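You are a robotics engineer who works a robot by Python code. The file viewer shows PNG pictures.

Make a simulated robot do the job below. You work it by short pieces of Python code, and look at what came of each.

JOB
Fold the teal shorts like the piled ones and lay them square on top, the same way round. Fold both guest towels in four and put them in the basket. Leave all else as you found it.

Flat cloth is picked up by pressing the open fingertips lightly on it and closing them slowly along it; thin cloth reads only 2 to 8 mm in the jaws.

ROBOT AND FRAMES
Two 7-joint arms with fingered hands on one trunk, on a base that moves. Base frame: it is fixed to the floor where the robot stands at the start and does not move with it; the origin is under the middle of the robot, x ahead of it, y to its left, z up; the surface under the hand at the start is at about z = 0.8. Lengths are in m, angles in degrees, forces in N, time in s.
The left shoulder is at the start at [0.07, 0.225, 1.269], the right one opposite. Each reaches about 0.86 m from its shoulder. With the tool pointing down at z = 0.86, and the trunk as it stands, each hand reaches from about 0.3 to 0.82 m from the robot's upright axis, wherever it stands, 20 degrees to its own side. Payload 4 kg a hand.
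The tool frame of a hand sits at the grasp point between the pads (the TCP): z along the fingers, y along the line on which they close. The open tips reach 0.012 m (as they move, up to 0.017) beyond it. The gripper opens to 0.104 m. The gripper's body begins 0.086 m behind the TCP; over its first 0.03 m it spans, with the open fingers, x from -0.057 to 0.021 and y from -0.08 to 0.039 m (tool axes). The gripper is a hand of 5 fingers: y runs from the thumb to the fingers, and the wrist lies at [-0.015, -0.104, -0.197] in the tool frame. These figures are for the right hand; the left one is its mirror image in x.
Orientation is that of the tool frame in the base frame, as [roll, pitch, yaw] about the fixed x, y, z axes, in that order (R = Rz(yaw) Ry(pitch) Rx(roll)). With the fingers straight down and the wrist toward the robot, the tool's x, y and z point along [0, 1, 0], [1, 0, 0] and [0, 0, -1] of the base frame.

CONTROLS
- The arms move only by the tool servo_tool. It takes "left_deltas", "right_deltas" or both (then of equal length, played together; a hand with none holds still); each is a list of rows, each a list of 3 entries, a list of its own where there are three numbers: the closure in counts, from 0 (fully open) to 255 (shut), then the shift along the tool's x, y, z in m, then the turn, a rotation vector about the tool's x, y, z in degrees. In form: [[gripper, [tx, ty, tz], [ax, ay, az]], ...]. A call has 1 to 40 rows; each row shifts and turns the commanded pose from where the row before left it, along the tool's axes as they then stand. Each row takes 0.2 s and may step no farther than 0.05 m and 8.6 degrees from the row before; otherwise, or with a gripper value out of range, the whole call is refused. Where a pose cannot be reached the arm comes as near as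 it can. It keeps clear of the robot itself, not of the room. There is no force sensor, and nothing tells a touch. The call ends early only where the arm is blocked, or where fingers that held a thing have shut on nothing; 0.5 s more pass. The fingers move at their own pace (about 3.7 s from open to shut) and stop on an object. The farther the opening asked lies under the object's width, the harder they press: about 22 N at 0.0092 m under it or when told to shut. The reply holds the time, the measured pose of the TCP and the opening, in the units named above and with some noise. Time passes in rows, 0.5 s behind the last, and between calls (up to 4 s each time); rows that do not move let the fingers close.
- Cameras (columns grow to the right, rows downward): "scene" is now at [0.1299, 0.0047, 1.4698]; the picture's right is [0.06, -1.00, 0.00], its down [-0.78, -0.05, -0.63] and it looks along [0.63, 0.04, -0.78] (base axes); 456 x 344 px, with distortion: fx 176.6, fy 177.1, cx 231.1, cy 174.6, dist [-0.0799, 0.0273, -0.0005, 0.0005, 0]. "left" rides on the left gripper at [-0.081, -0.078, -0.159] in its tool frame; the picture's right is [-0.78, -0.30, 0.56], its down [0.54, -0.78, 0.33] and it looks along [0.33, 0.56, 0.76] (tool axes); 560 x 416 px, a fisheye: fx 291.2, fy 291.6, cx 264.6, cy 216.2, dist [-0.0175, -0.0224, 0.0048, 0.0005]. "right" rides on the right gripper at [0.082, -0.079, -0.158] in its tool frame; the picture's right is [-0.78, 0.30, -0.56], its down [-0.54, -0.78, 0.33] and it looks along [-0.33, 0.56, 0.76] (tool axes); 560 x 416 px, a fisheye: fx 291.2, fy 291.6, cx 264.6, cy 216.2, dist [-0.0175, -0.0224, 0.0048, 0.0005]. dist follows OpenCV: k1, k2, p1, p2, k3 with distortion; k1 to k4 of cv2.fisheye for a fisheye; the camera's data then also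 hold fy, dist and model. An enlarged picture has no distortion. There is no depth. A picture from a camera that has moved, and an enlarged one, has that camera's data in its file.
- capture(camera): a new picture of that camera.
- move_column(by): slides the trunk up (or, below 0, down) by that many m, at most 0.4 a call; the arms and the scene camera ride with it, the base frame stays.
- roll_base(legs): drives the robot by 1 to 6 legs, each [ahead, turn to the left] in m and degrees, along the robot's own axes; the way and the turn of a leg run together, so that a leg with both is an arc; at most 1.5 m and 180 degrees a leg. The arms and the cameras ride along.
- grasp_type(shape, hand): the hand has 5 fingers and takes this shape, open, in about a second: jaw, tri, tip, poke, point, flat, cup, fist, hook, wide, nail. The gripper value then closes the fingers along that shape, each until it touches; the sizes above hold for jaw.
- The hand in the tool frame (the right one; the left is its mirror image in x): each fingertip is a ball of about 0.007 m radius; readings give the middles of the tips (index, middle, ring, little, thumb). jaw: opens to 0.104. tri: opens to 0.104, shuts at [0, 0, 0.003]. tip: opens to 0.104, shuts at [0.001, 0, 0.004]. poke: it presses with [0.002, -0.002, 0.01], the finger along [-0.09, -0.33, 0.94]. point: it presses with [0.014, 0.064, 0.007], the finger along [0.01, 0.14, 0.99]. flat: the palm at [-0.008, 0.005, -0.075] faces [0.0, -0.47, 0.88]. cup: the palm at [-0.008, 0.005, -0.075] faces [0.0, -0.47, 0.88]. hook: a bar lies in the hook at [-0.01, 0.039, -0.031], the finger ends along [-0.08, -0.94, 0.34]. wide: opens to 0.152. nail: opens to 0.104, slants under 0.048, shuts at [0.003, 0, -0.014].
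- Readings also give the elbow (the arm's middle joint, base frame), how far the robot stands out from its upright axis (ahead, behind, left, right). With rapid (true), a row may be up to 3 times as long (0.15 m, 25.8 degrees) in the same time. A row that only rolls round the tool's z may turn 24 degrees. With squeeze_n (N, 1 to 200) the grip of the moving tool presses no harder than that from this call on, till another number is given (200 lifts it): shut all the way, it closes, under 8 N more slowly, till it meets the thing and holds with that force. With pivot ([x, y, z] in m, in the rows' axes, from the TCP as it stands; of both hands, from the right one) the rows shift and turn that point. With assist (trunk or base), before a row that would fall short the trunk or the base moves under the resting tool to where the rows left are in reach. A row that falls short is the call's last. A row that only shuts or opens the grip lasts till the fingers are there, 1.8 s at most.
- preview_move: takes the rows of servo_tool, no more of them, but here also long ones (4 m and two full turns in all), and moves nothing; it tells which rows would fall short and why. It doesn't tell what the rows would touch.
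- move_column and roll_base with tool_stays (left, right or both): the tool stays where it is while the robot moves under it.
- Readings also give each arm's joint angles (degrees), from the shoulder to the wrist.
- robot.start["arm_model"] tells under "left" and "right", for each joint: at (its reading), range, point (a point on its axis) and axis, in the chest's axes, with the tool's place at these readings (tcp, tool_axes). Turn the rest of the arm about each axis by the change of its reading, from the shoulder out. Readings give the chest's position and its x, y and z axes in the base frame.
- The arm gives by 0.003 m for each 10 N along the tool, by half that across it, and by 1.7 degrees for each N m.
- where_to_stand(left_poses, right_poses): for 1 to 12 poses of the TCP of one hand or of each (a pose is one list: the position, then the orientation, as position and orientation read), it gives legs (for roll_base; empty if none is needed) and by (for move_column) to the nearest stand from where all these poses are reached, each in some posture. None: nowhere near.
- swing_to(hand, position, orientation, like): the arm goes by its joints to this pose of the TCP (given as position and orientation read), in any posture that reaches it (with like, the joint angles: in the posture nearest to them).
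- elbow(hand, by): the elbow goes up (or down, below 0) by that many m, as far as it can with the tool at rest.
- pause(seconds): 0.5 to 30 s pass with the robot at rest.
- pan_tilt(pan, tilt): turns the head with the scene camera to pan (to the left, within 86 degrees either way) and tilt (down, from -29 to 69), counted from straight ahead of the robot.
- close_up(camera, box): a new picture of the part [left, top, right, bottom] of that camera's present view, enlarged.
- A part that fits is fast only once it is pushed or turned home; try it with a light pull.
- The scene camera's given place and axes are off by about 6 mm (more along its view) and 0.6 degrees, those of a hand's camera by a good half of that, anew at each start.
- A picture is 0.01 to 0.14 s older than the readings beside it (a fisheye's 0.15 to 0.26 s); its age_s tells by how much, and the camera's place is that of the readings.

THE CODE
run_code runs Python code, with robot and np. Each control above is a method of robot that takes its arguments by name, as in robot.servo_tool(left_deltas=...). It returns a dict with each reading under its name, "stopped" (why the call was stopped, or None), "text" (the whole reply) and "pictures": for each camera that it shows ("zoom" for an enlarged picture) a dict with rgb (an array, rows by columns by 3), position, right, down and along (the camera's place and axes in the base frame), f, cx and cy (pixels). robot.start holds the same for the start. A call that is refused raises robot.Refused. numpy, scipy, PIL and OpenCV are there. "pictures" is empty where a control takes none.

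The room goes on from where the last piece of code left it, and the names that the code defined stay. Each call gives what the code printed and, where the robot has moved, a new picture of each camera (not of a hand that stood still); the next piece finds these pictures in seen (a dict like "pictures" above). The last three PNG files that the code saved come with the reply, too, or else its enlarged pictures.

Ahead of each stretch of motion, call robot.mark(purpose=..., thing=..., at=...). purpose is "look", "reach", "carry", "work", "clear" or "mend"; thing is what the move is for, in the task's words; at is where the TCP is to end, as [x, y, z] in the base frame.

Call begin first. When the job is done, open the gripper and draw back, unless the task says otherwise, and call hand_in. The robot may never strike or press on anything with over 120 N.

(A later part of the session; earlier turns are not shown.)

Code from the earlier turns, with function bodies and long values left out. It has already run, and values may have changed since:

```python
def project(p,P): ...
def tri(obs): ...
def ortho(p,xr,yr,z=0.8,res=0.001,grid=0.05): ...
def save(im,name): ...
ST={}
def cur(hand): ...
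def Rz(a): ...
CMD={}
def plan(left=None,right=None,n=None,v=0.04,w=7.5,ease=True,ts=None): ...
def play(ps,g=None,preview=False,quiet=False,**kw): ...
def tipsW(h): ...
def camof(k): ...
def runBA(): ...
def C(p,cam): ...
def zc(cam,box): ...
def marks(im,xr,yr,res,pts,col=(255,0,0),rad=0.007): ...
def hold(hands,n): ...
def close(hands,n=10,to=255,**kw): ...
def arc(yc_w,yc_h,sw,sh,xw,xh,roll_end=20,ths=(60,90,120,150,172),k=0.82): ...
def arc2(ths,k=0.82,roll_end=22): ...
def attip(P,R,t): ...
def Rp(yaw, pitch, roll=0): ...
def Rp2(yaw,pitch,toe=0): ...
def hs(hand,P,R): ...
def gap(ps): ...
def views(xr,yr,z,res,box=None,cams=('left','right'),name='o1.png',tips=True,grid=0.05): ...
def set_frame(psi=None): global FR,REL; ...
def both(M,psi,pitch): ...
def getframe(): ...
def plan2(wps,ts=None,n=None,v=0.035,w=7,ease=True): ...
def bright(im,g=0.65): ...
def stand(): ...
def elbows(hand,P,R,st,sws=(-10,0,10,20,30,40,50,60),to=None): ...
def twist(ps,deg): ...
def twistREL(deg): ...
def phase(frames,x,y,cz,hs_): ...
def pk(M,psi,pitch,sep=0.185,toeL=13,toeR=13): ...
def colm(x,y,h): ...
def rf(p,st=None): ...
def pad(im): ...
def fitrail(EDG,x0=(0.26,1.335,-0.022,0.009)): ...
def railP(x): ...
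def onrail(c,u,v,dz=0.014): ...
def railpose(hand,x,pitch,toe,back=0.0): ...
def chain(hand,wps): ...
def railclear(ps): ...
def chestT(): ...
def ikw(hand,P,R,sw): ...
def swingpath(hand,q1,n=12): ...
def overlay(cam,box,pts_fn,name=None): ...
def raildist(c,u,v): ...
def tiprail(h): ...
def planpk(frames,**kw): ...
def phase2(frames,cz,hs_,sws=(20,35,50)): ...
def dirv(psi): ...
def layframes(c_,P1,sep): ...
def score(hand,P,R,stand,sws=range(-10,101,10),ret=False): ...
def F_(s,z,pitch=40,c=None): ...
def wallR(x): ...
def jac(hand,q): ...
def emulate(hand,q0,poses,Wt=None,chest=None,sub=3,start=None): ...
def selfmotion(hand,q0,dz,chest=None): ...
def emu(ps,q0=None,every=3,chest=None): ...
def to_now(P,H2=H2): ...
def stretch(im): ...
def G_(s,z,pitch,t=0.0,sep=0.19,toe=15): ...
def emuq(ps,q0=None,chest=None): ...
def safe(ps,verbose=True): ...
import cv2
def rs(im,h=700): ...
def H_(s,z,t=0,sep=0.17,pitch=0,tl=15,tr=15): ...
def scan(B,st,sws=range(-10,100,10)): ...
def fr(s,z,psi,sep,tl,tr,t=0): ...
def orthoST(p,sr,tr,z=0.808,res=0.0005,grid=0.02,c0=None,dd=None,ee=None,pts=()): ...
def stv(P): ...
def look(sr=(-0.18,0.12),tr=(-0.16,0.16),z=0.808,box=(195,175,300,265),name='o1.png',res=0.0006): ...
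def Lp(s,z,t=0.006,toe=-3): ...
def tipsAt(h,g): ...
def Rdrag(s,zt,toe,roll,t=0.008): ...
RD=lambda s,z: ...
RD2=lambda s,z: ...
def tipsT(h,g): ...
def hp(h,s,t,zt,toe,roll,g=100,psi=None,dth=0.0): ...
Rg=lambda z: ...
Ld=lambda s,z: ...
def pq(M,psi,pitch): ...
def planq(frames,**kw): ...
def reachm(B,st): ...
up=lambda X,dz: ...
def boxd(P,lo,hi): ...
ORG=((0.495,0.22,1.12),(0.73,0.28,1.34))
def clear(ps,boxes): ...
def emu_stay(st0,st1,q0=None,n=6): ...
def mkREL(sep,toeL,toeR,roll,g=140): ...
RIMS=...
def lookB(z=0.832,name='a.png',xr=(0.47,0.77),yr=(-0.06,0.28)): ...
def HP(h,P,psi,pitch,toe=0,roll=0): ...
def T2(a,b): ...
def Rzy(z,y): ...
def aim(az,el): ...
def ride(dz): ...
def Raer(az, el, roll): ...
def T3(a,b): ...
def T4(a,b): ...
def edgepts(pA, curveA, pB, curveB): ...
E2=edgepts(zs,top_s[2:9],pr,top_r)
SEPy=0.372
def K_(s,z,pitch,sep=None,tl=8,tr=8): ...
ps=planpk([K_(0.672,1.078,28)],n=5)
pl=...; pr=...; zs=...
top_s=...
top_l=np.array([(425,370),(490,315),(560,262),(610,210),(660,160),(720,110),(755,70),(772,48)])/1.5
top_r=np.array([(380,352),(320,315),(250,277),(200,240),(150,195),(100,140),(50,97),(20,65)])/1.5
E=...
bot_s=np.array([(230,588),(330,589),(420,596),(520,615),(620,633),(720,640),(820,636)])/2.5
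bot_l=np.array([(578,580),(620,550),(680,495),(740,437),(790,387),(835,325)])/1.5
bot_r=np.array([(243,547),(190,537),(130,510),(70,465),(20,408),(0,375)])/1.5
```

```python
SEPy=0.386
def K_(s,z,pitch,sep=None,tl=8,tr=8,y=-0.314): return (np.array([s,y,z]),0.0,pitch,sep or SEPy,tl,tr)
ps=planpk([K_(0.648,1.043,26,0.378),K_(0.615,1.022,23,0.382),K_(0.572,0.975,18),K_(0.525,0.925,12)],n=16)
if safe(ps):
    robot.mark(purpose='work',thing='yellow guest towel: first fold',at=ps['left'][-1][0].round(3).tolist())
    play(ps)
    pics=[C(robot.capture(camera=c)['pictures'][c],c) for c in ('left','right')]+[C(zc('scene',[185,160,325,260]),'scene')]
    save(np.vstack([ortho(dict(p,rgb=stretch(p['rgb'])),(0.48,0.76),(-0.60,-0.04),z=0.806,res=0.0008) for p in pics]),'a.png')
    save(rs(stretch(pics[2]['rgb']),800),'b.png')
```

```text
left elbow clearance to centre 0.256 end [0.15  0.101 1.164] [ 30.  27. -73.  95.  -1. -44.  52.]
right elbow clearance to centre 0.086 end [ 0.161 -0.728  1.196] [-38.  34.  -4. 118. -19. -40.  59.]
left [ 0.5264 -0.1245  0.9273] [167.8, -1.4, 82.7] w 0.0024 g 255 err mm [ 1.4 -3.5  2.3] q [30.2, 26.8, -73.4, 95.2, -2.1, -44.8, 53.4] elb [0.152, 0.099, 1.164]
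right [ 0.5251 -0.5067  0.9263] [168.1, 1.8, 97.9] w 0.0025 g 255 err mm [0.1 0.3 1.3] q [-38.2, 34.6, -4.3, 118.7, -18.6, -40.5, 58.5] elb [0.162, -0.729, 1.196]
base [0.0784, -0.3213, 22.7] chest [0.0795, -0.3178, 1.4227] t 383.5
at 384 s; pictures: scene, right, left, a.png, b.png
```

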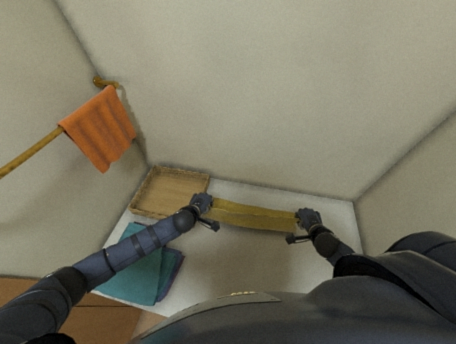

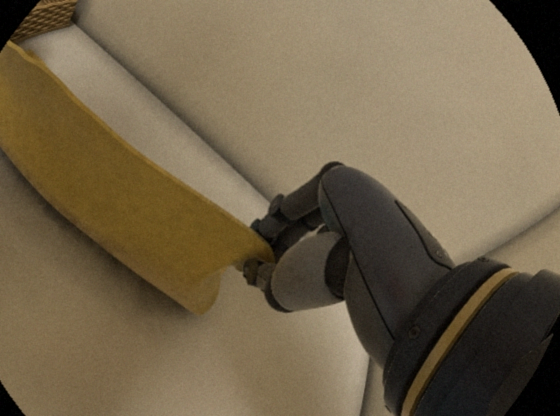

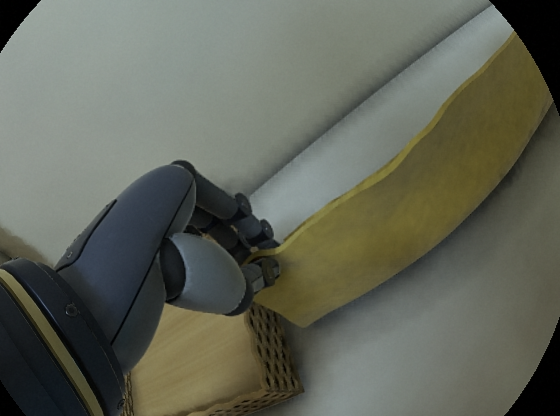

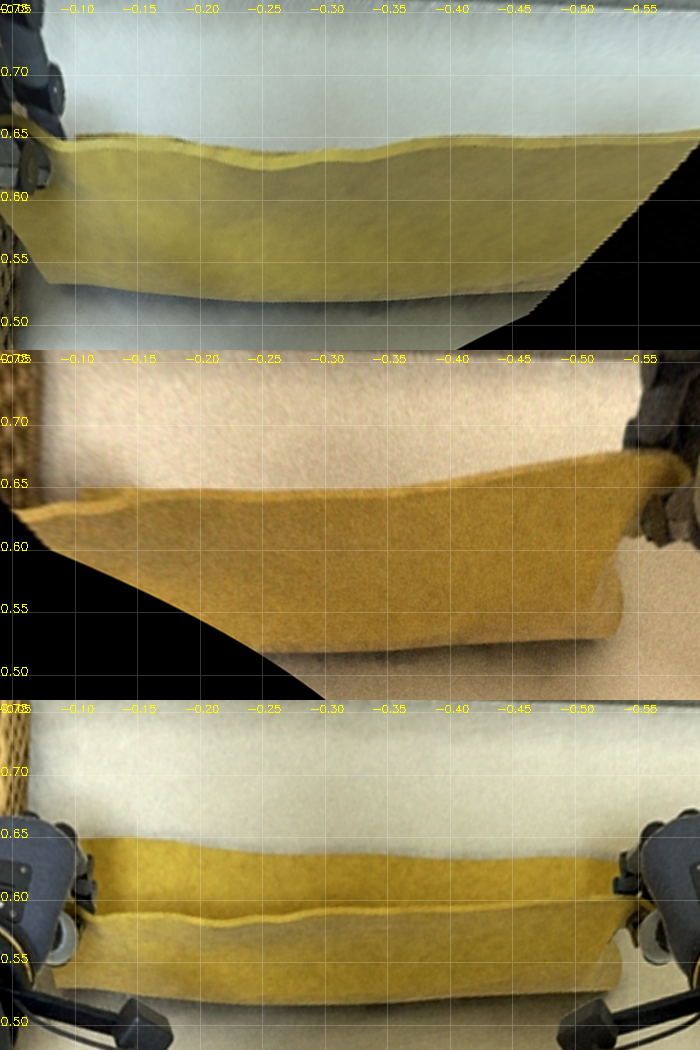

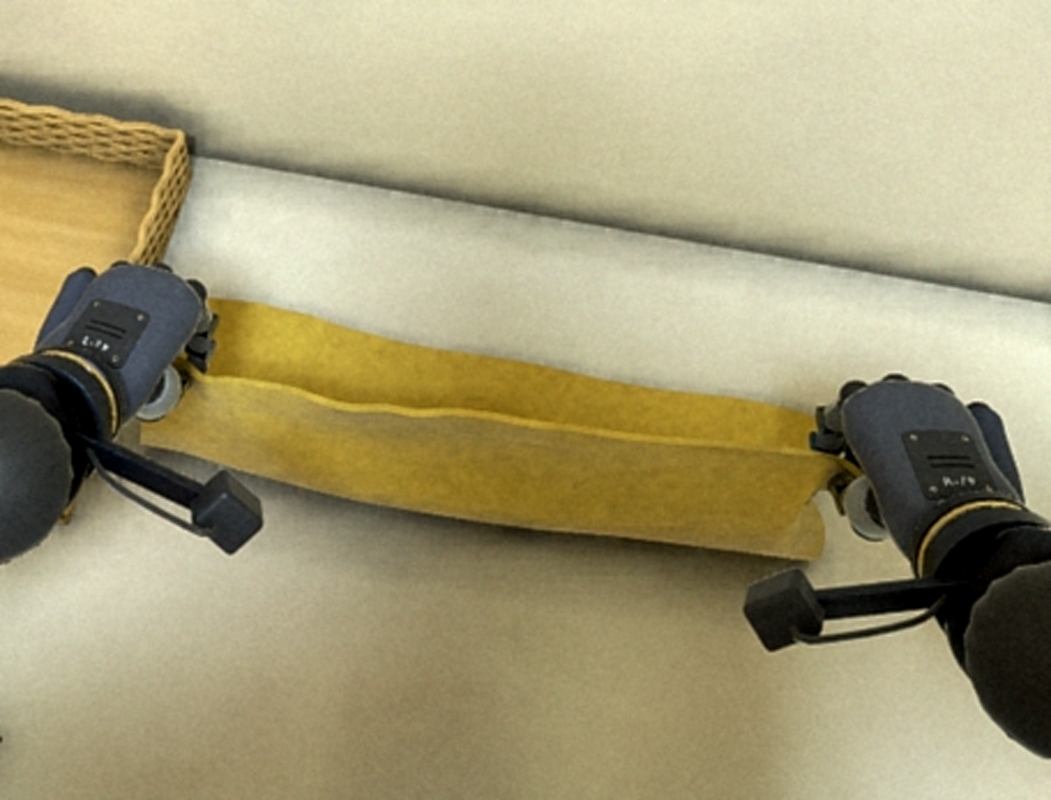

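```python
def KK(xl,xr,z,pitch,rl,rr,yl=-0.129,yr=-0.514,tr=4): return HP('left',(xl,yl,z),0,pitch,8,rl),HP('right',(xr,yr,z),0,pitch,tr,rr)
W=[KK(0.575,0.565,0.912,10,-3,-12),KK(0.618,0.600,0.868,8,-6,-20),KK(0.634,0.613,0.829,6,-6,-22)]
ps=plan(left=[w[0] for w in W],right=[w[1] for w in W],n=11)
print(clear(ps,RIMS)['left'])
def lookS(z=0.81,name='a.png'):
    T=np.vstack([tipsW('left'),tipsW('right')]); xr,yr=(0.47,0.72),(-0.60,-0.04)
    pics=[C(robot.capture(camera=c)['pictures'][c],c) for c in ('left','right')]+[C(zc('scene',[185,160,325,260]),'scene')]
    save(np.vstack([marks(ortho(dict(p,rgb=stretch(p['rgb'])),xr,yr,z=z,res=0.0007),xr,yr,0.0007,T) for p in pics]),name); return pics
if safe(ps):
    play(ps); pics=lookS()
    a=zc('left',[200,190,400,390]); b=zc('right',[130,190,330,390]); save(np.hstack([rs(stretch(a['rgb']),700),rs(stretch(b['rgb']),700)]),'c.png')
```

```text
[0.069 0.069 0.066 0.062 0.055 0.045 0.035 0.027 0.021 0.019 0.019]
left elbow clearance to centre 0.26 end [ 0.263 -0.017  1.173] [ 40.   0. -77.  43.   5. -27.  46.]
right elbow clearance to centre 0.098 end [ 0.251 -0.629  1.12 ] [-10.  24. -16.  87. -30. -54.  51.]
left [ 0.6357 -0.1316  0.8321] [173.8, -6.9, 82.9] w 0.0024 g 255 err mm [ 1.7 -2.6  3.1] q [39.2, -0.1, -75.2, 43.3, 3.9, -28.1, 45.0] elb [0.261, -0.02, 1.17]
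right [ 0.6139 -0.5141  0.8299] [173.2, 22.3, 91.8] w 0.0025 g 255 err mm [ 0.9 -0.1  0.9] q [-9.9, 23.9, -15.8, 87.6, -30.0, -53.3, 51.0] elb [0.25, -0.63, 1.12]
base [0.0784, -0.3213, 22.7] chest [0.0794, -0.318, 1.4228] t 386.8
at 387 s; pictures: scene, right, left, a.png, c.png
```

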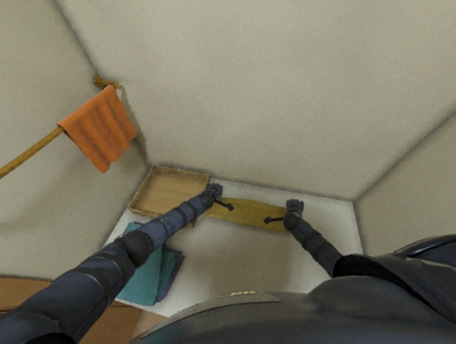

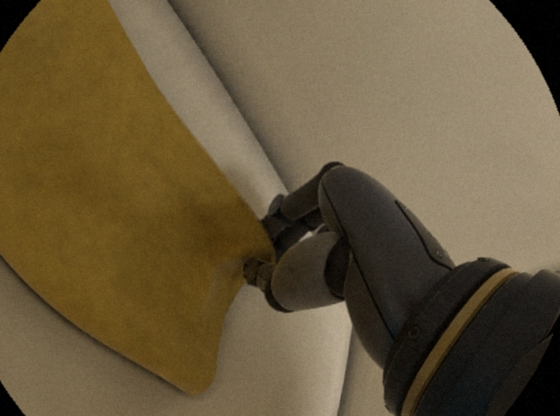

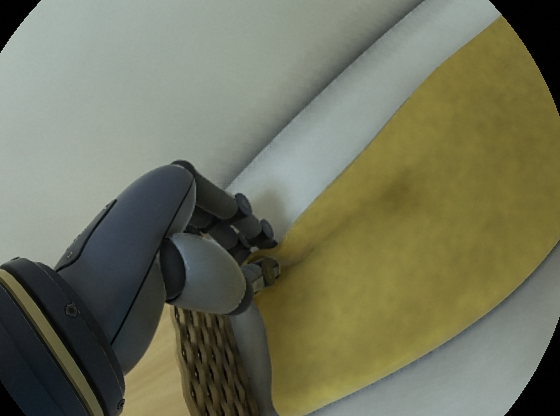

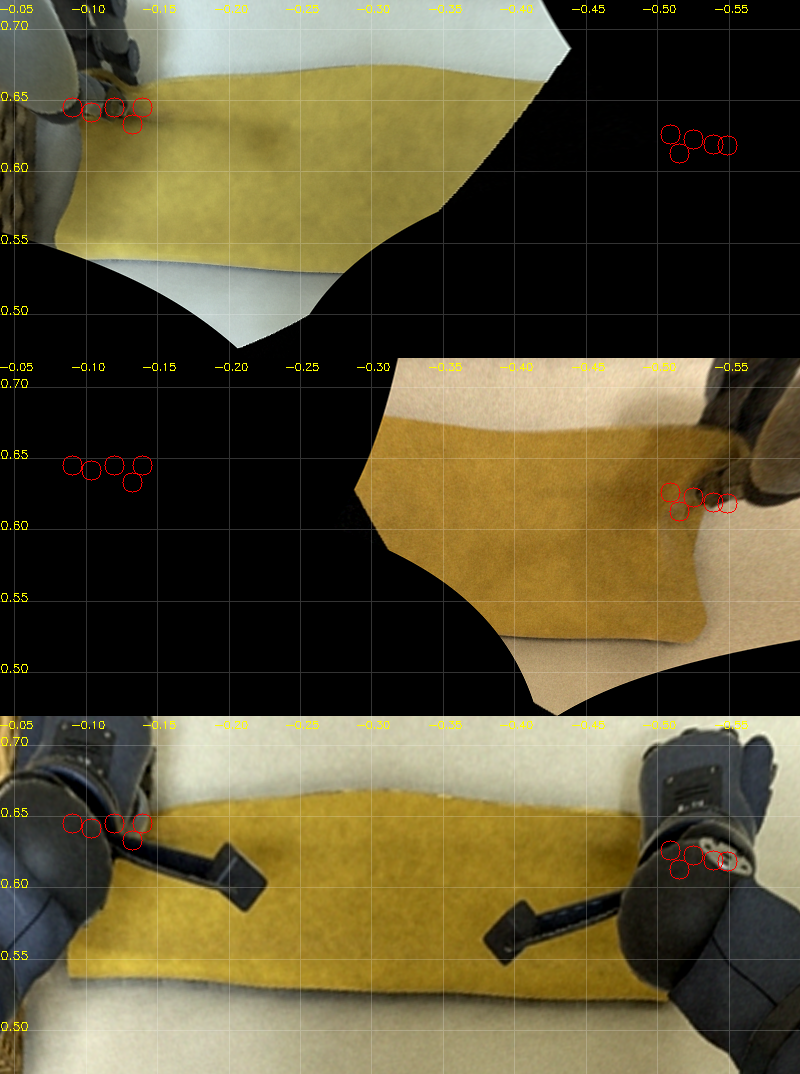

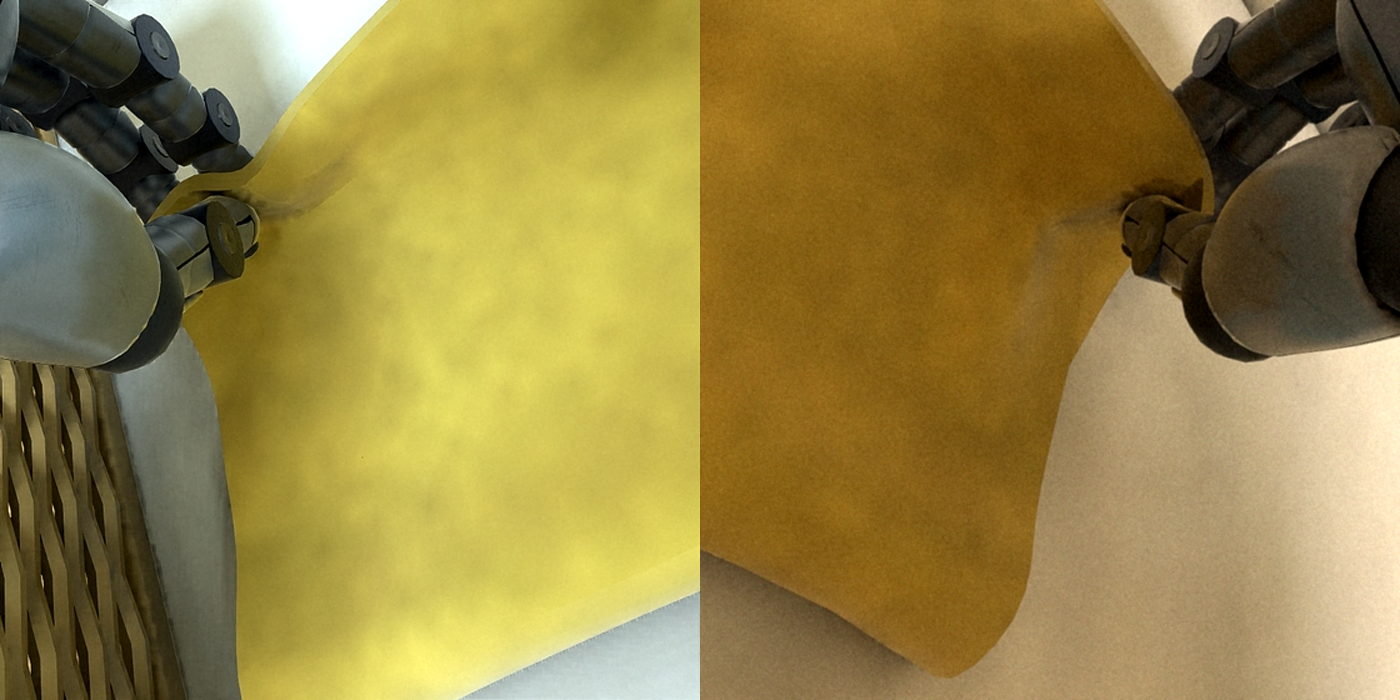

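```python
W=[KK(0.595,0.575,0.895,9,-5,-20),KK(0.545,0.53,0.915,11,-4,-18),KK(0.508,0.497,0.903,12,-4,-18)]
ps=plan(left=[w[0] for w in W],right=[w[1] for w in W],n=9)
print(clear(ps,RIMS)['left'])
if safe(ps):
    robot.mark(purpose='work',thing='yellow guest towel: first fold, edges even',at=[0.625,-0.129,0.828])
    play(ps); pics=lookS(z=0.806)
```

```text
[0.019 0.025 0.035 0.046 0.056 0.064 0.064 0.06  0.055]
left elbow clearance to centre 0.275 end [0.136 0.082 1.148] [ 25.  25. -73.  94. -10. -47.  54.]
right elbow clearance to centre 0.141 end [ 0.139 -0.681  1.163] [-34.  24. -13. 116. -42. -58.  59.]
left [ 0.5093 -0.1327  0.9052] [168.2, -5.6, 83.4] w 0.0024 g 255 err mm [ 1.3 -3.7  2.2] q [26.7, 24.7, -74.5, 93.9, -10.2, -47.8, 55.3] elb [0.143, 0.083, 1.151]
right [ 0.4967 -0.5136  0.9036] [167.1, 18.3, 90.0] w 0.0025 g 255 err mm [-0.3  0.4  0.6] q [-34.7, 24.3, -13.1, 115.6, -42.0, -57.4, 59.4] elb [0.138, -0.68, 1.164]
base [0.0784, -0.3213, 22.7] chest [0.0795, -0.3178, 1.4237] t 389.3
at 390 s; pictures: scene, right, left, a.png
```

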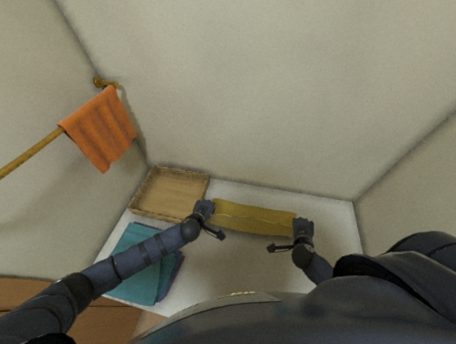

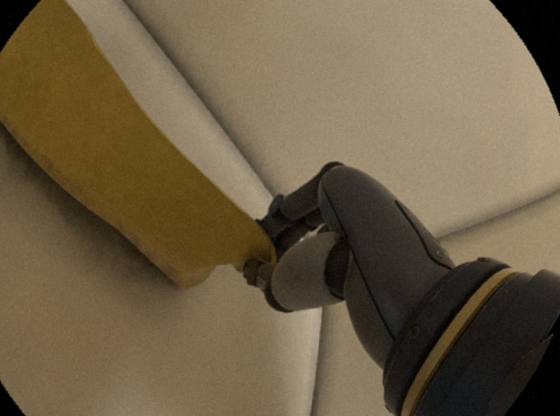

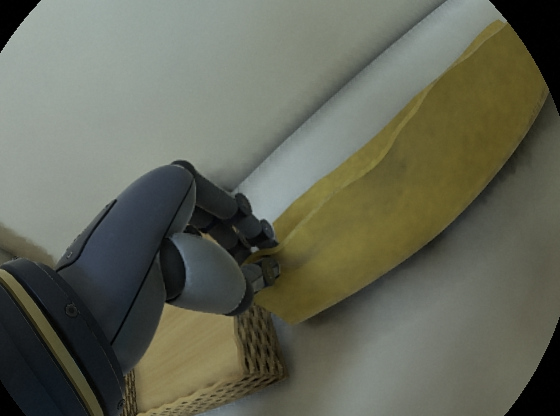

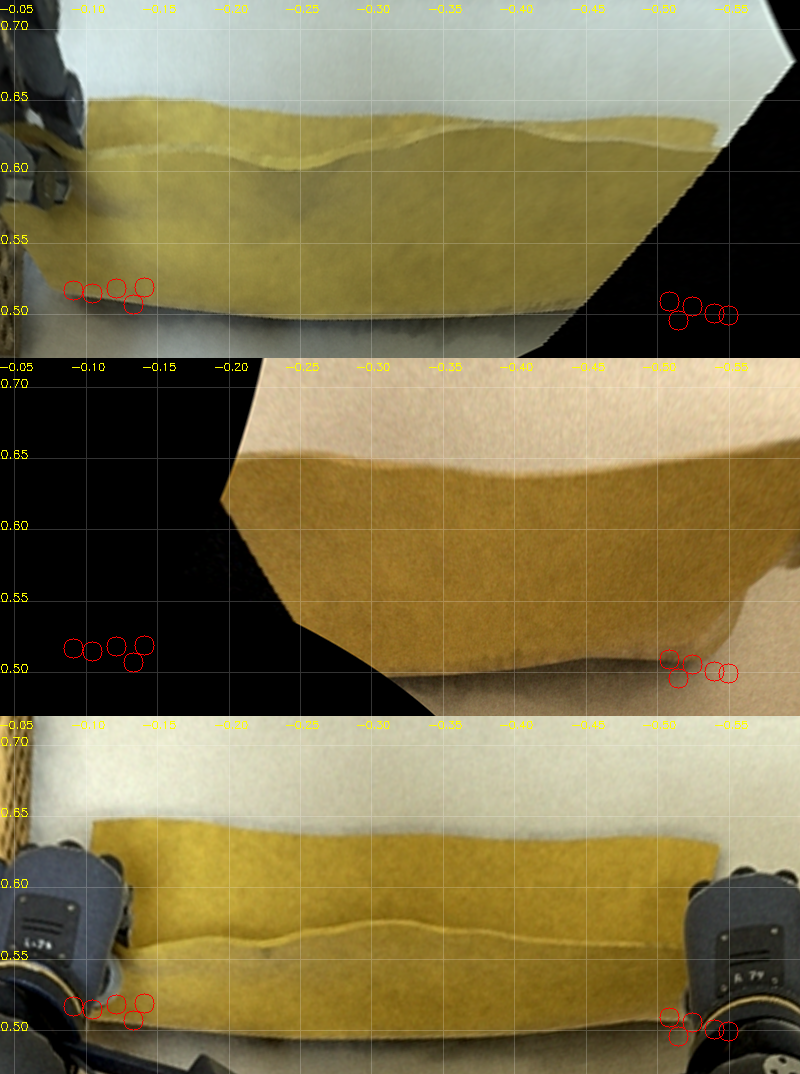

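```python
W=[KK(0.562,0.545,0.897,10,-4,-19),KK(0.605,0.582,0.866,8,-5,-20),KK(0.626,0.597,0.829,6,-6,-22,yl=-0.128,yr=-0.515)]
ps=plan(left=[w[0] for w in W],right=[w[1] for w in W],n=11)
if safe(ps):
    play(ps); pics=lookS(z=0.812)
```

```text
left elbow clearance to centre 0.273 end [ 0.256 -0.01   1.17 ] [ 39.   2. -77.  46.   4. -29.  47.]
right elbow clearance to centre 0.143 end [ 0.237 -0.633  1.122] [-12.  23. -16.  89. -31. -54.  52.]
left [ 0.6284 -0.1311  0.8311] [173.6, -6.5, 83.0] w 0.0024 g 255 err mm [ 2.4 -3.1  2.1] q [38.7, 1.7, -76.5, 46.2, 2.8, -28.8, 47.7] elb [0.255, -0.011, 1.169]
right [ 0.5983 -0.5148  0.8298] [173.2, 22.4, 91.6] w 0.0025 g 255 err mm [1.3 0.2 0.8] q [-12.4, 23.3, -15.4, 89.6, -31.7, -53.8, 51.8] elb [0.236, -0.632, 1.121]
base [0.0784, -0.3213, 22.7] chest [0.0801, -0.318, 1.4233] t 392.7
at 393 s; pictures: scene, right, left, a.png
```

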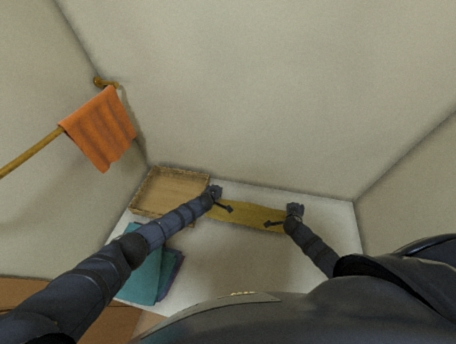

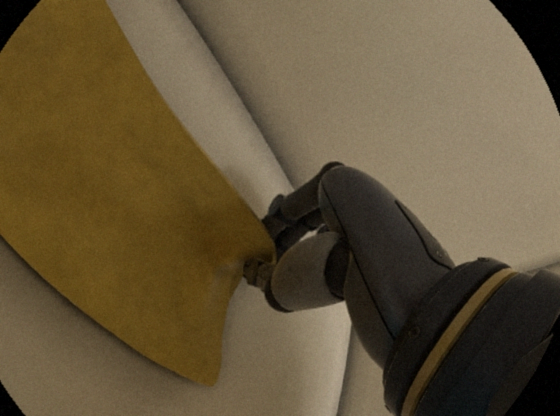

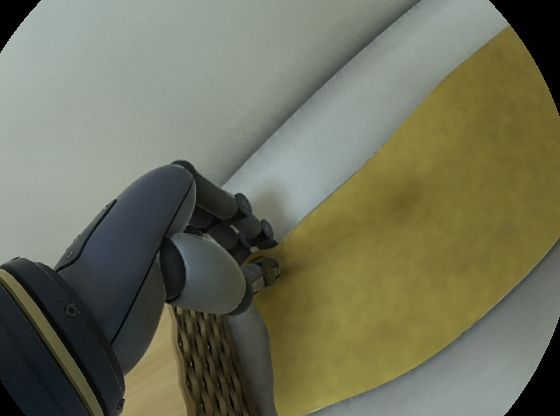

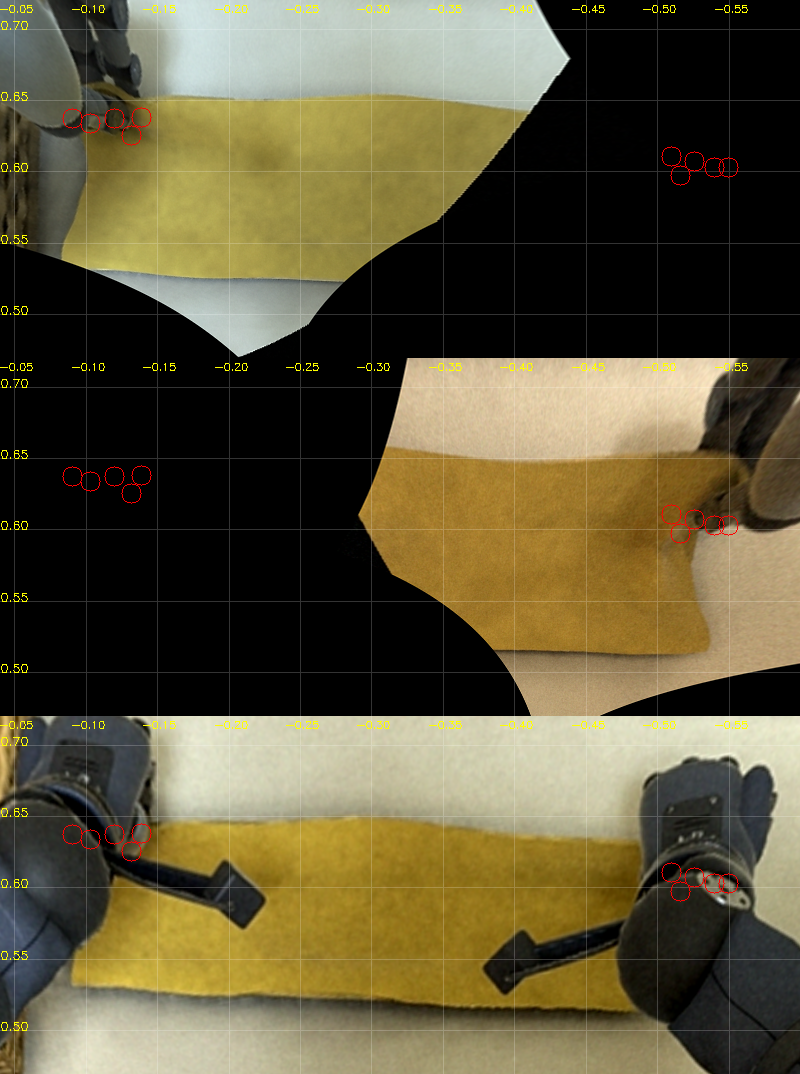

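```python
W=[KK(0.641,0.612,0.829,6,-6,-22,yl=-0.128,yr=-0.516),KK(0.652,0.626,0.845,6,-6,-20,yl=-0.128,yr=-0.518)]
ps1=plan(left=[w[0] for w in W],right=[w[1] for w in W],n=9,ts=[0.66,1],ease=False)
CMD0=dict(CMD)
for h in ps1: CMD[h]=ps1[h][-1]
RP=lambda y,z,x=0.578,pitch=0,psi=90,roll=0: HP('right',(x,y,z),psi,pitch,0,roll)
LPARK=HP('left',(0.47,-0.07,1.10),12,40,12,0)
ps2=plan(left=[HP('left',(0.63,-0.125,0.91),0,12,8,-3),LPARK],right=[HP('right',(0.615,-0.47,0.885),20,4,4,-10),RP(-0.315,0.875)],ts=[0.3,1],v=0.03)
CMD.update(CMD0)
full={h:ps1[h]+ps2[h] for h in ps1}; n=len(full['left']); print(n,clear(full,RIMS)['left'].min())
g=np.interp(np.arange(1,n+1),[0,6,9,20],[255,172,165,60]); gl=np.interp(np.arange(1,n+1),[0,6,9,15],[255,172,165,115])
if safe(full):
    robot.mark(purpose='clear',thing='yellow guest towel',at=W[-1][0][0].round(3).tolist())
    play({h:p[:9] for h,p in full.items()},g={'left':gl[:9],'right':g[:9]},quiet=True)
    robot.mark(purpose='reach',thing='yellow guest towel, middle of the strip',at=[0.578,-0.315,0.815])
    play({h:p[9:] for h,p in full.items()},g={'left':gl[9:],'right':g[9:]}); pics=lookS(z=0.812)
    save(rs(stretch(pics[2]['rgb']),800),'b.png')
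```

```text
26 0.018
left elbow clearance to centre 0.218 end [0.042 0.141 1.181] [ 15.  43. -62. 129. -38. -54.  66.]
right elbow clearance to centre 0.115 end [ 0.441 -0.649  1.216] [ 31.  45. -67.  82.  84. -36. -51.]
left [ 0.4703 -0.0726  1.1015] [140.5, -7.7, 93.3] w 0.0568 g 115 err mm [ 0.3 -2.6  1.5] q [17.6, 43.4, -65.9, 128.7, -38.3, -56.3, 68.4] elb [0.052, 0.146, 1.186]
right [ 0.5789 -0.3145  0.8761] [-179.7, 0.3, 180.0] w 0.0781 g 60 err mm [0.9 0.5 1.1] q [31.5, 44.7, -66.6, 81.9, 82.8, -35.8, -50.5] elb [0.441, -0.648, 1.217]
base [0.0784, -0.3213, 22.7] chest [0.0796, -0.3179, 1.4238] t 399.2
at 399 s; pictures: scene, right, left, a.png, b.png
```

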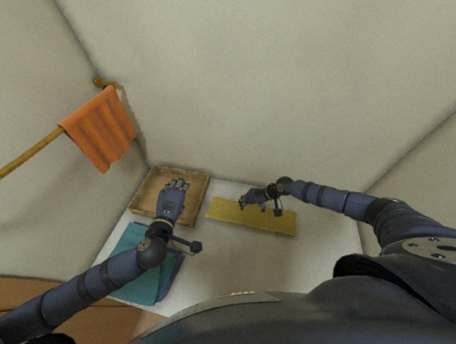

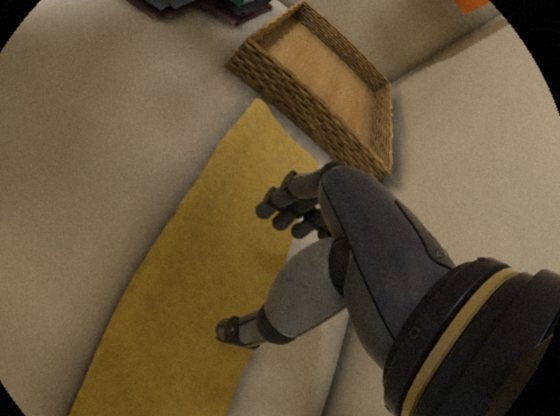

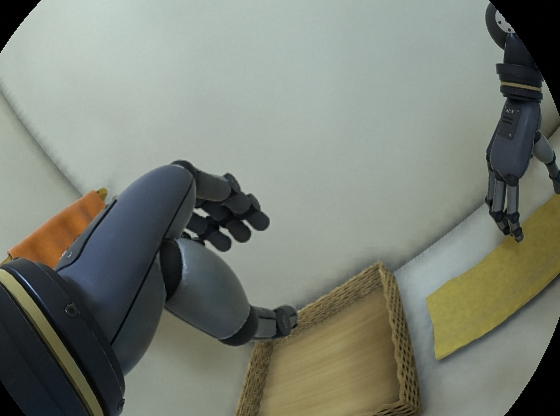

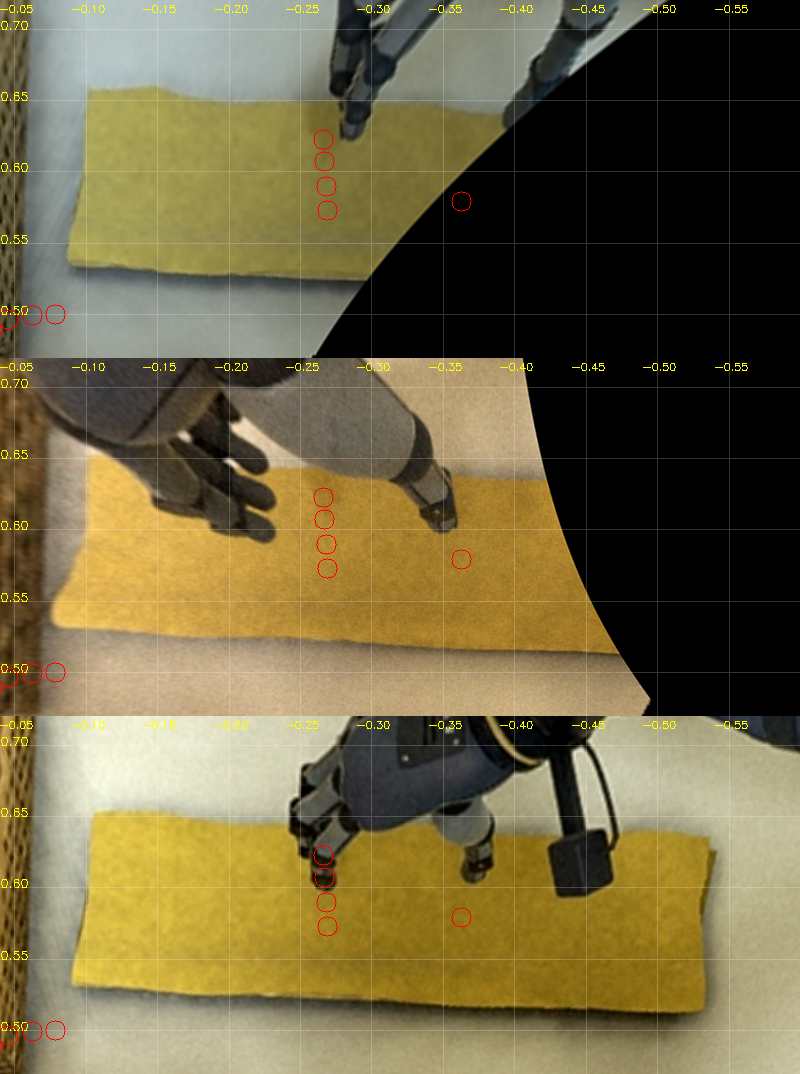

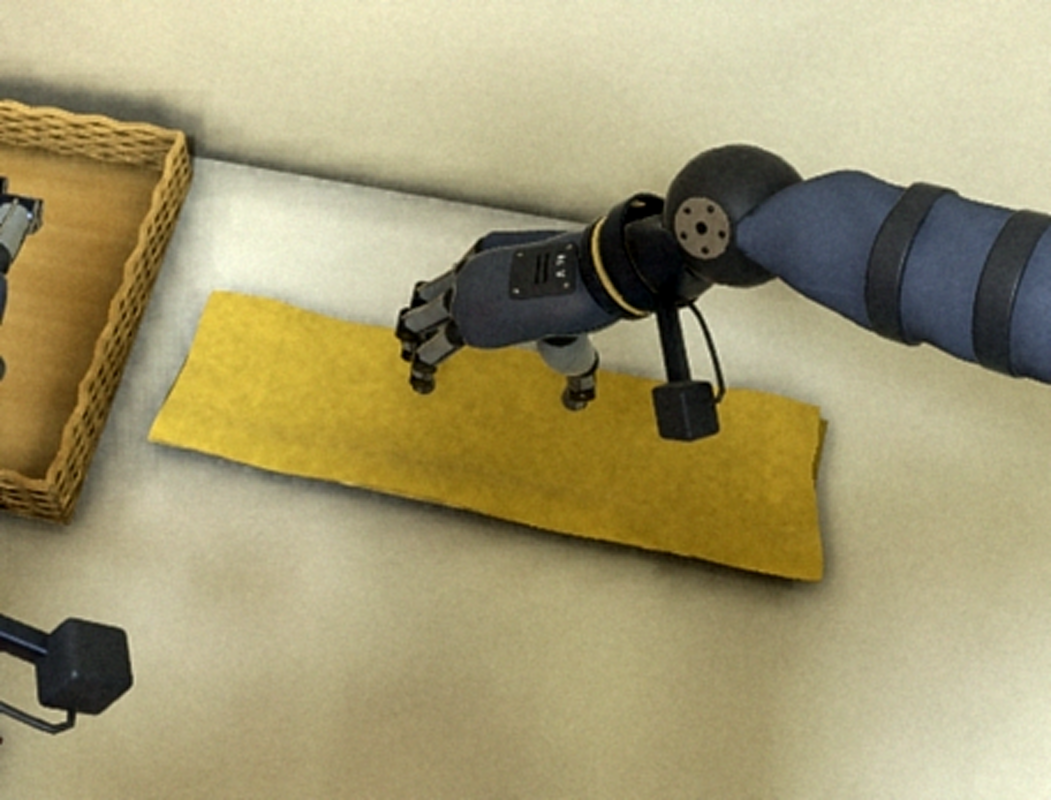

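```python
ps=plan(right=[RP(-0.309,0.83,psi=87.5),RP(-0.309,0.8148,psi=87.5)],n=7,ts=[0.62,1])
play(ps,quiet=True); print(tipsW('right').round(4),(cur('right')[0]-CMD['right'][0]).round(4))
robot.mark(purpose='work',thing='yellow guest towel: second fold',at=[0.578,-0.30,1.06])
close(['right'],n=17,quiet=True); print(ST['right_grip_width'])
ps=plan(right=[RP(-0.309,0.86,psi=87.5),RP(-0.305,0.96,psi=86,pitch=6),RP(-0.27,1.06,x=0.585,psi=78,pitch=18)],n=13)
if safe(ps) and ST['right_grip_width']>0.002:
    play(ps)
    zs=C(zc('scene',[215,150,315,240]),'scene'); save(rs(stretch(zs['rgb']),800),'b.png')
```

```text
[[ 0.5746 -0.2627  0.8131]
 [ 0.5914 -0.2632  0.8132]
 [ 0.6085 -0.2627  0.8176]
 [ 0.624  -0.2625  0.8314]
 [ 0.5766 -0.3568  0.8146]] [0.0008 0.0005 0.0024]
0.0133
right elbow clearance to centre 0.13 end [ 0.435 -0.706  1.269] [ 32.  58. -56. 110.  75. -29. -22.]
left [ 0.4707 -0.0727  1.1015] [140.5, -7.7, 93.3] w 0.0568 g 115 err mm [ 0.7 -2.7  1.5] q [17.6, 43.3, -65.9, 128.7, -38.3, -56.3, 68.4] elb [0.053, 0.146, 1.185]
right [ 0.5851 -0.2696  1.0608] [162.0, 0.2, 168.2] w 0.0092 g 255 err mm [0.1 0.4 0.8] q [32.5, 58.3, -57.3, 110.0, 75.1, -28.3, -21.0] elb [0.438, -0.707, 1.271]
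base [0.0784, -0.3213, 22.7] chest [0.0797, -0.3179, 1.4236] t 409.9
at 410 s; pictures: scene, right, b.png
```

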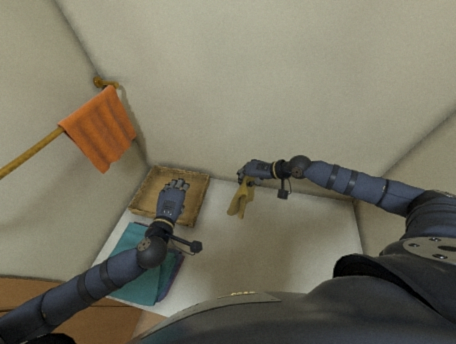

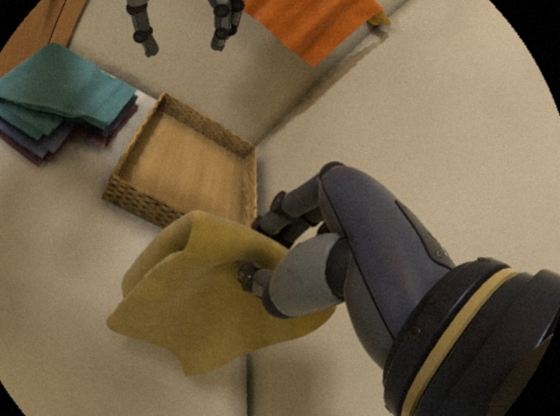

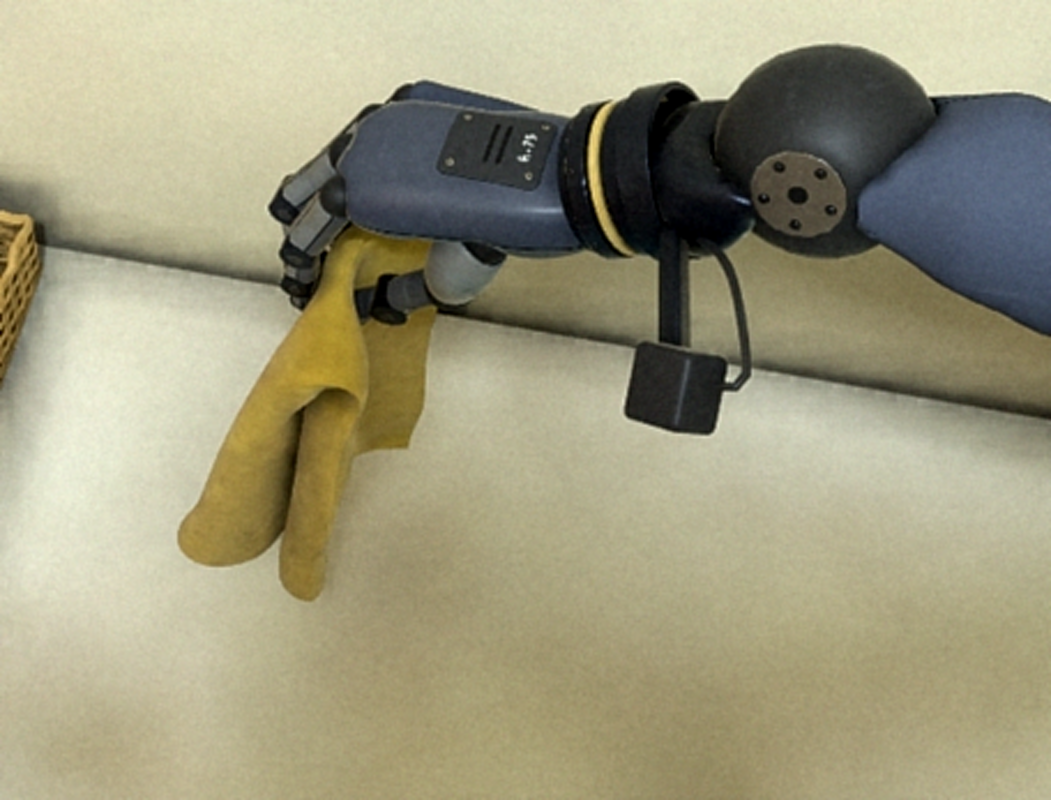

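```python
zs=C(zc('scene',[215,170,275,225]),'scene'); zr=C(zc('right',[90,200,300,410]),'right')
save(cv2.resize(stretch(zr['rgb']),None,fx=1.5,fy=1.5,interpolation=cv2.INTER_CUBIC),'a.png'); save(cv2.resize(stretch(zs['rgb']),None,fx=2,fy=2,interpolation=cv2.INTER_CUBIC),'b.png')
pl=C(robot.capture(camera='left')['pictures']['left'],'left'); save(cv2.resize(stretch(pl['rgb']),None,fx=2,fy=2,interpolation=cv2.INTER_CUBIC),'c.png')
```

```text
at 412 s; pictures: a.png, b.png, c.png
```

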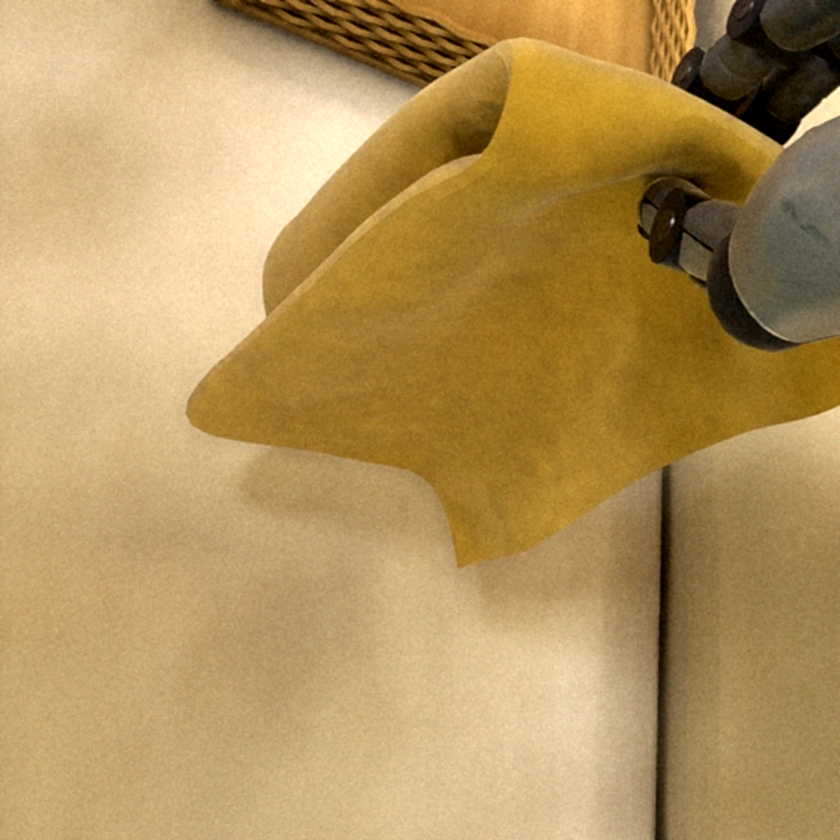

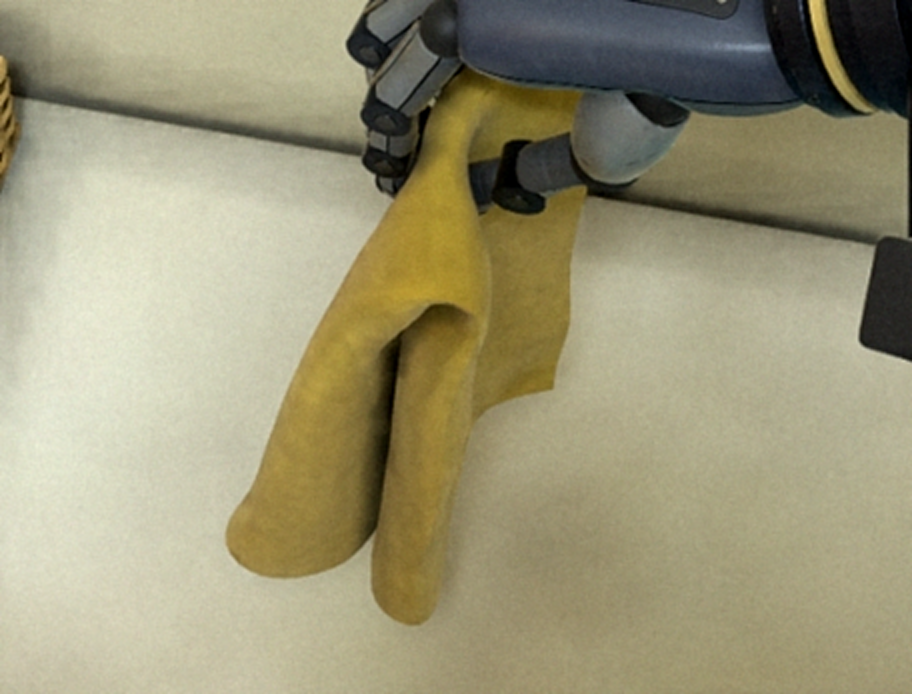

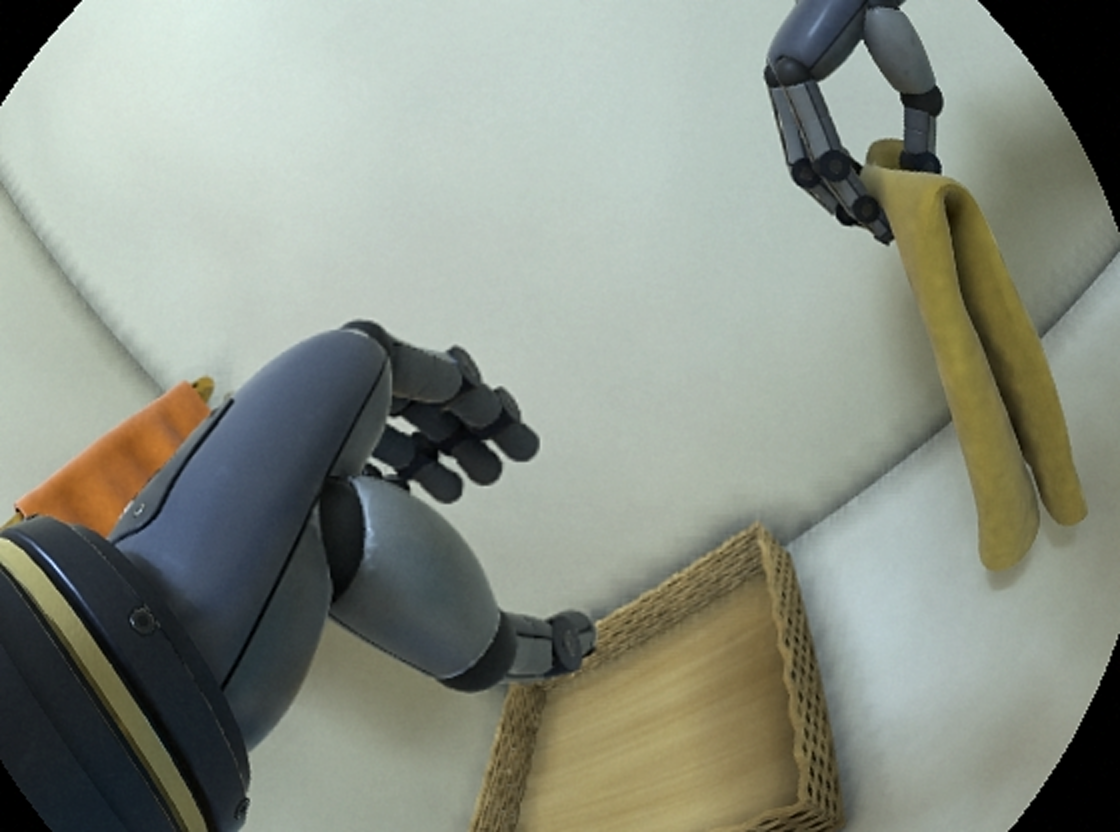

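```python
print('near corner',tri([(zr,459/1.5,567/1.5),(zs,553/2,389/2)]))
print('near fold end',tri([(zr,190/1.5,418/1.5),(zs,412/2,624/2),(pl,1073/2,524/2)]))
print('far fold end',tri([(zs,275/2,576/2),(pl,1003/2,570/2)]))
s0=stand()
def moved(dh,dz):
    s=stand(); Rr=Rz(np.radians(dh)); o=np.array([s[0],s[1],0])
    return {h:(Rr@(CMD[h][0]-o)+o+[0,0,dz],Rr@CMD[h][1]) for h in CMD},(np.array([s[0],s[1],s[3]+dz]),Rz(np.radians(s[2]+dh)))
CMD0=dict(CMD)
for dh,dz in ((26.8,0),(26.8,-0.06),(26.8,-0.1)):
    N,ch=moved(dh,dz); CMD.update(N); print(dh,dz,N['right'][0].round(3))
    p=plan(right=[RP(0.06,1.07,x=0.59,psi=90,pitch=32),RP(0.215,1.02,x=0.618,psi=88.5,pitch=36),RP(0.17,0.97,x=0.617,psi=88.5,pitch=30),RP(0.11,0.905,x=0.616,psi=88.5,pitch=24),RP(0.045,0.845,x=0.614,psi=88.5,pitch=18)])
    emu(p,chest=ch); print(clear(p,[ORG])['right'].min(),clear(p,RIMS)['right'].min(),gap(p).min(),[reachm({'right':x},(ch[0][0],ch[0][1],s0[2]+dh,ch[0][2])) for x in p['right'][::3]])
    CMD.update(CMD0)
```

```text
near corner (array([ 0.62133226, -0.31393153,  0.88180044]), array([0.0013, 0.0013]))
near fold end (array([ 0.5313567 , -0.27035179,  0.85531365]), array([0.0022, 0.0047, 0.0064]))
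far fold end (array([ 0.54455121, -0.21630184,  0.85247074]), array([0.0066, 0.0066]))
26.8 0 [ 0.509 -0.047  1.06 ]
right end q [ 31.  19. -42.  42. 106. -25. -82.] elbow end [ 0.484 -0.341  1.16 ] y range -0.502 -0.248 zmin 1.16 limit margin 32.0
-0.003 0.024 0.151 [[(35, 108)], [(40, 103)], [(48, 95)], [(63, 80)], [(38, 46)], [(36, 39)], [(39, 42)], [(40, 42)], [(40, 42)]]
26.8 -0.06 [ 0.509 -0.047  1.   ]
right end q [ 34.  31. -56.  61.  93. -19. -51.] elbow end [ 0.527 -0.381  1.129] y range -0.503 -0.276 zmin 1.129 limit margin 34.0
-0.003 0.024 0.149 [[(34, 109)], [(36, 107)], [(41, 102)], [(53, 90)], [(49, 61)], [(46, 54)], [(50, 58)], [(53, 60)], [(55, 60)]]
26.8 -0.1 [ 0.509 -0.047  0.96 ]
right end q [ 37.  36. -60.  70.  81. -19. -33.] elbow end [ 0.548 -0.396  1.11 ] y range -0.505 -0.284 zmin 1.11 limit margin 33.0
-0.003 0.024 0.156 [[(33, 110)], [(33, 110)], [(36, 107)], [(44, 99)], [(58, 75)], [(48, 59)], [(54, 65)], [(58, 67)], [(60, 69)]]
at 412 s; pictures: none, as the robot has not moved
```

```python
s0=stand(); s1=(s0[0],s0[1],49.5,s0[3]); s2=(s0[0],s0[1],49.5,1.225)
def chT(s): return (np.array([s[0],s[1],s[3]]),Rz(np.radians(s[2])))
def stay(h,q,pose,sa,sb,n=8):
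    Es=[]
    for k in range(1,n+1):
        s=np.array(sa)+(np.array(sb)-np.array(sa))*k/n; q,E=emulate(h,q,[pose],chest=chT(s))[-1]; Es.append(E)
    return q,np.array(Es)
CMD0=dict(CMD)
XY=0.597
A0=RP(-0.145,1.022,x=XY,psi=88.5,pitch=8)
LP2=HP('left',(0.545,-0.05,1.25),-15,38,10,0)
pA=plan(left=[LP2],right=[A0]); qq=emu(pA); print(gap(pA).min())
q,Es=stay('right',qq['right'],A0,s0,s1); print(q.round(0),Es[[0,3,7]].round(3))
q,Es=stay('right',q,A0,s1,s2); print(q.round(0),Es[[0,3,7]].round(3))
CMD['right']=A0
arc=[(-0.06,1.008,3),(0.014,0.988,0),(0.061,0.945,0),(0.085,0.898,0),(0.125,0.868,2),(0.165,0.842,4),(0.21,0.846,8)]
pB=plan(right=[RP(y,z,x=XY+0.026*(y+0.06),psi=88.5,pitch=p) for y,z,p in arc],v=0.025)
emu(pB,q0={'right':q},chest=chT(s2)); print(len(pB['right']),clear(pB,RIMS)['right'].min(),clear(pB,[ORG])['right'])
CMD.update(CMD0)
```

```text
left end q [ 62.  56. -73. 124.  24. -28.  45.] elbow end [0.119 0.229 1.335] y range 0.161 0.229 zmin 1.201 limit margin 13.0
right end q [ 46.  32. -65.  87.  72. -45. -26.] elbow end [ 0.492 -0.563  1.231] y range -0.692 -0.563 zmin 1.231 limit margin 36.0
0.119
[ 26.  71. -56. 109.  67. -25.  -6.] [[ 0.501 -0.566  1.234]
 [ 0.53  -0.572  1.256]
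 [ 0.571 -0.562  1.318]]
[ 42.  82. -44. 123.  86. -47.  -1.] [[ 0.572 -0.567  1.306]
 [ 0.575 -0.579  1.265]
 [ 0.575 -0.585  1.193]]
right end q [ 61.   9. -56.  38.  67. -41. -24.] elbow end [ 0.511 -0.21   1.075] y range -0.575 -0.21 zmin 1.061 limit margin 22.0
25 -0.009 [0.296 0.286 0.275 0.262 0.249 0.232 0.214 0.195 0.175 0.156 0.141 0.129
 0.125 0.128 0.137 0.142 0.142 0.14  0.142 0.144 0.141 0.137 0.132 0.127
 0.122]
at 412 s; pictures: none, as the robot has not moved
```

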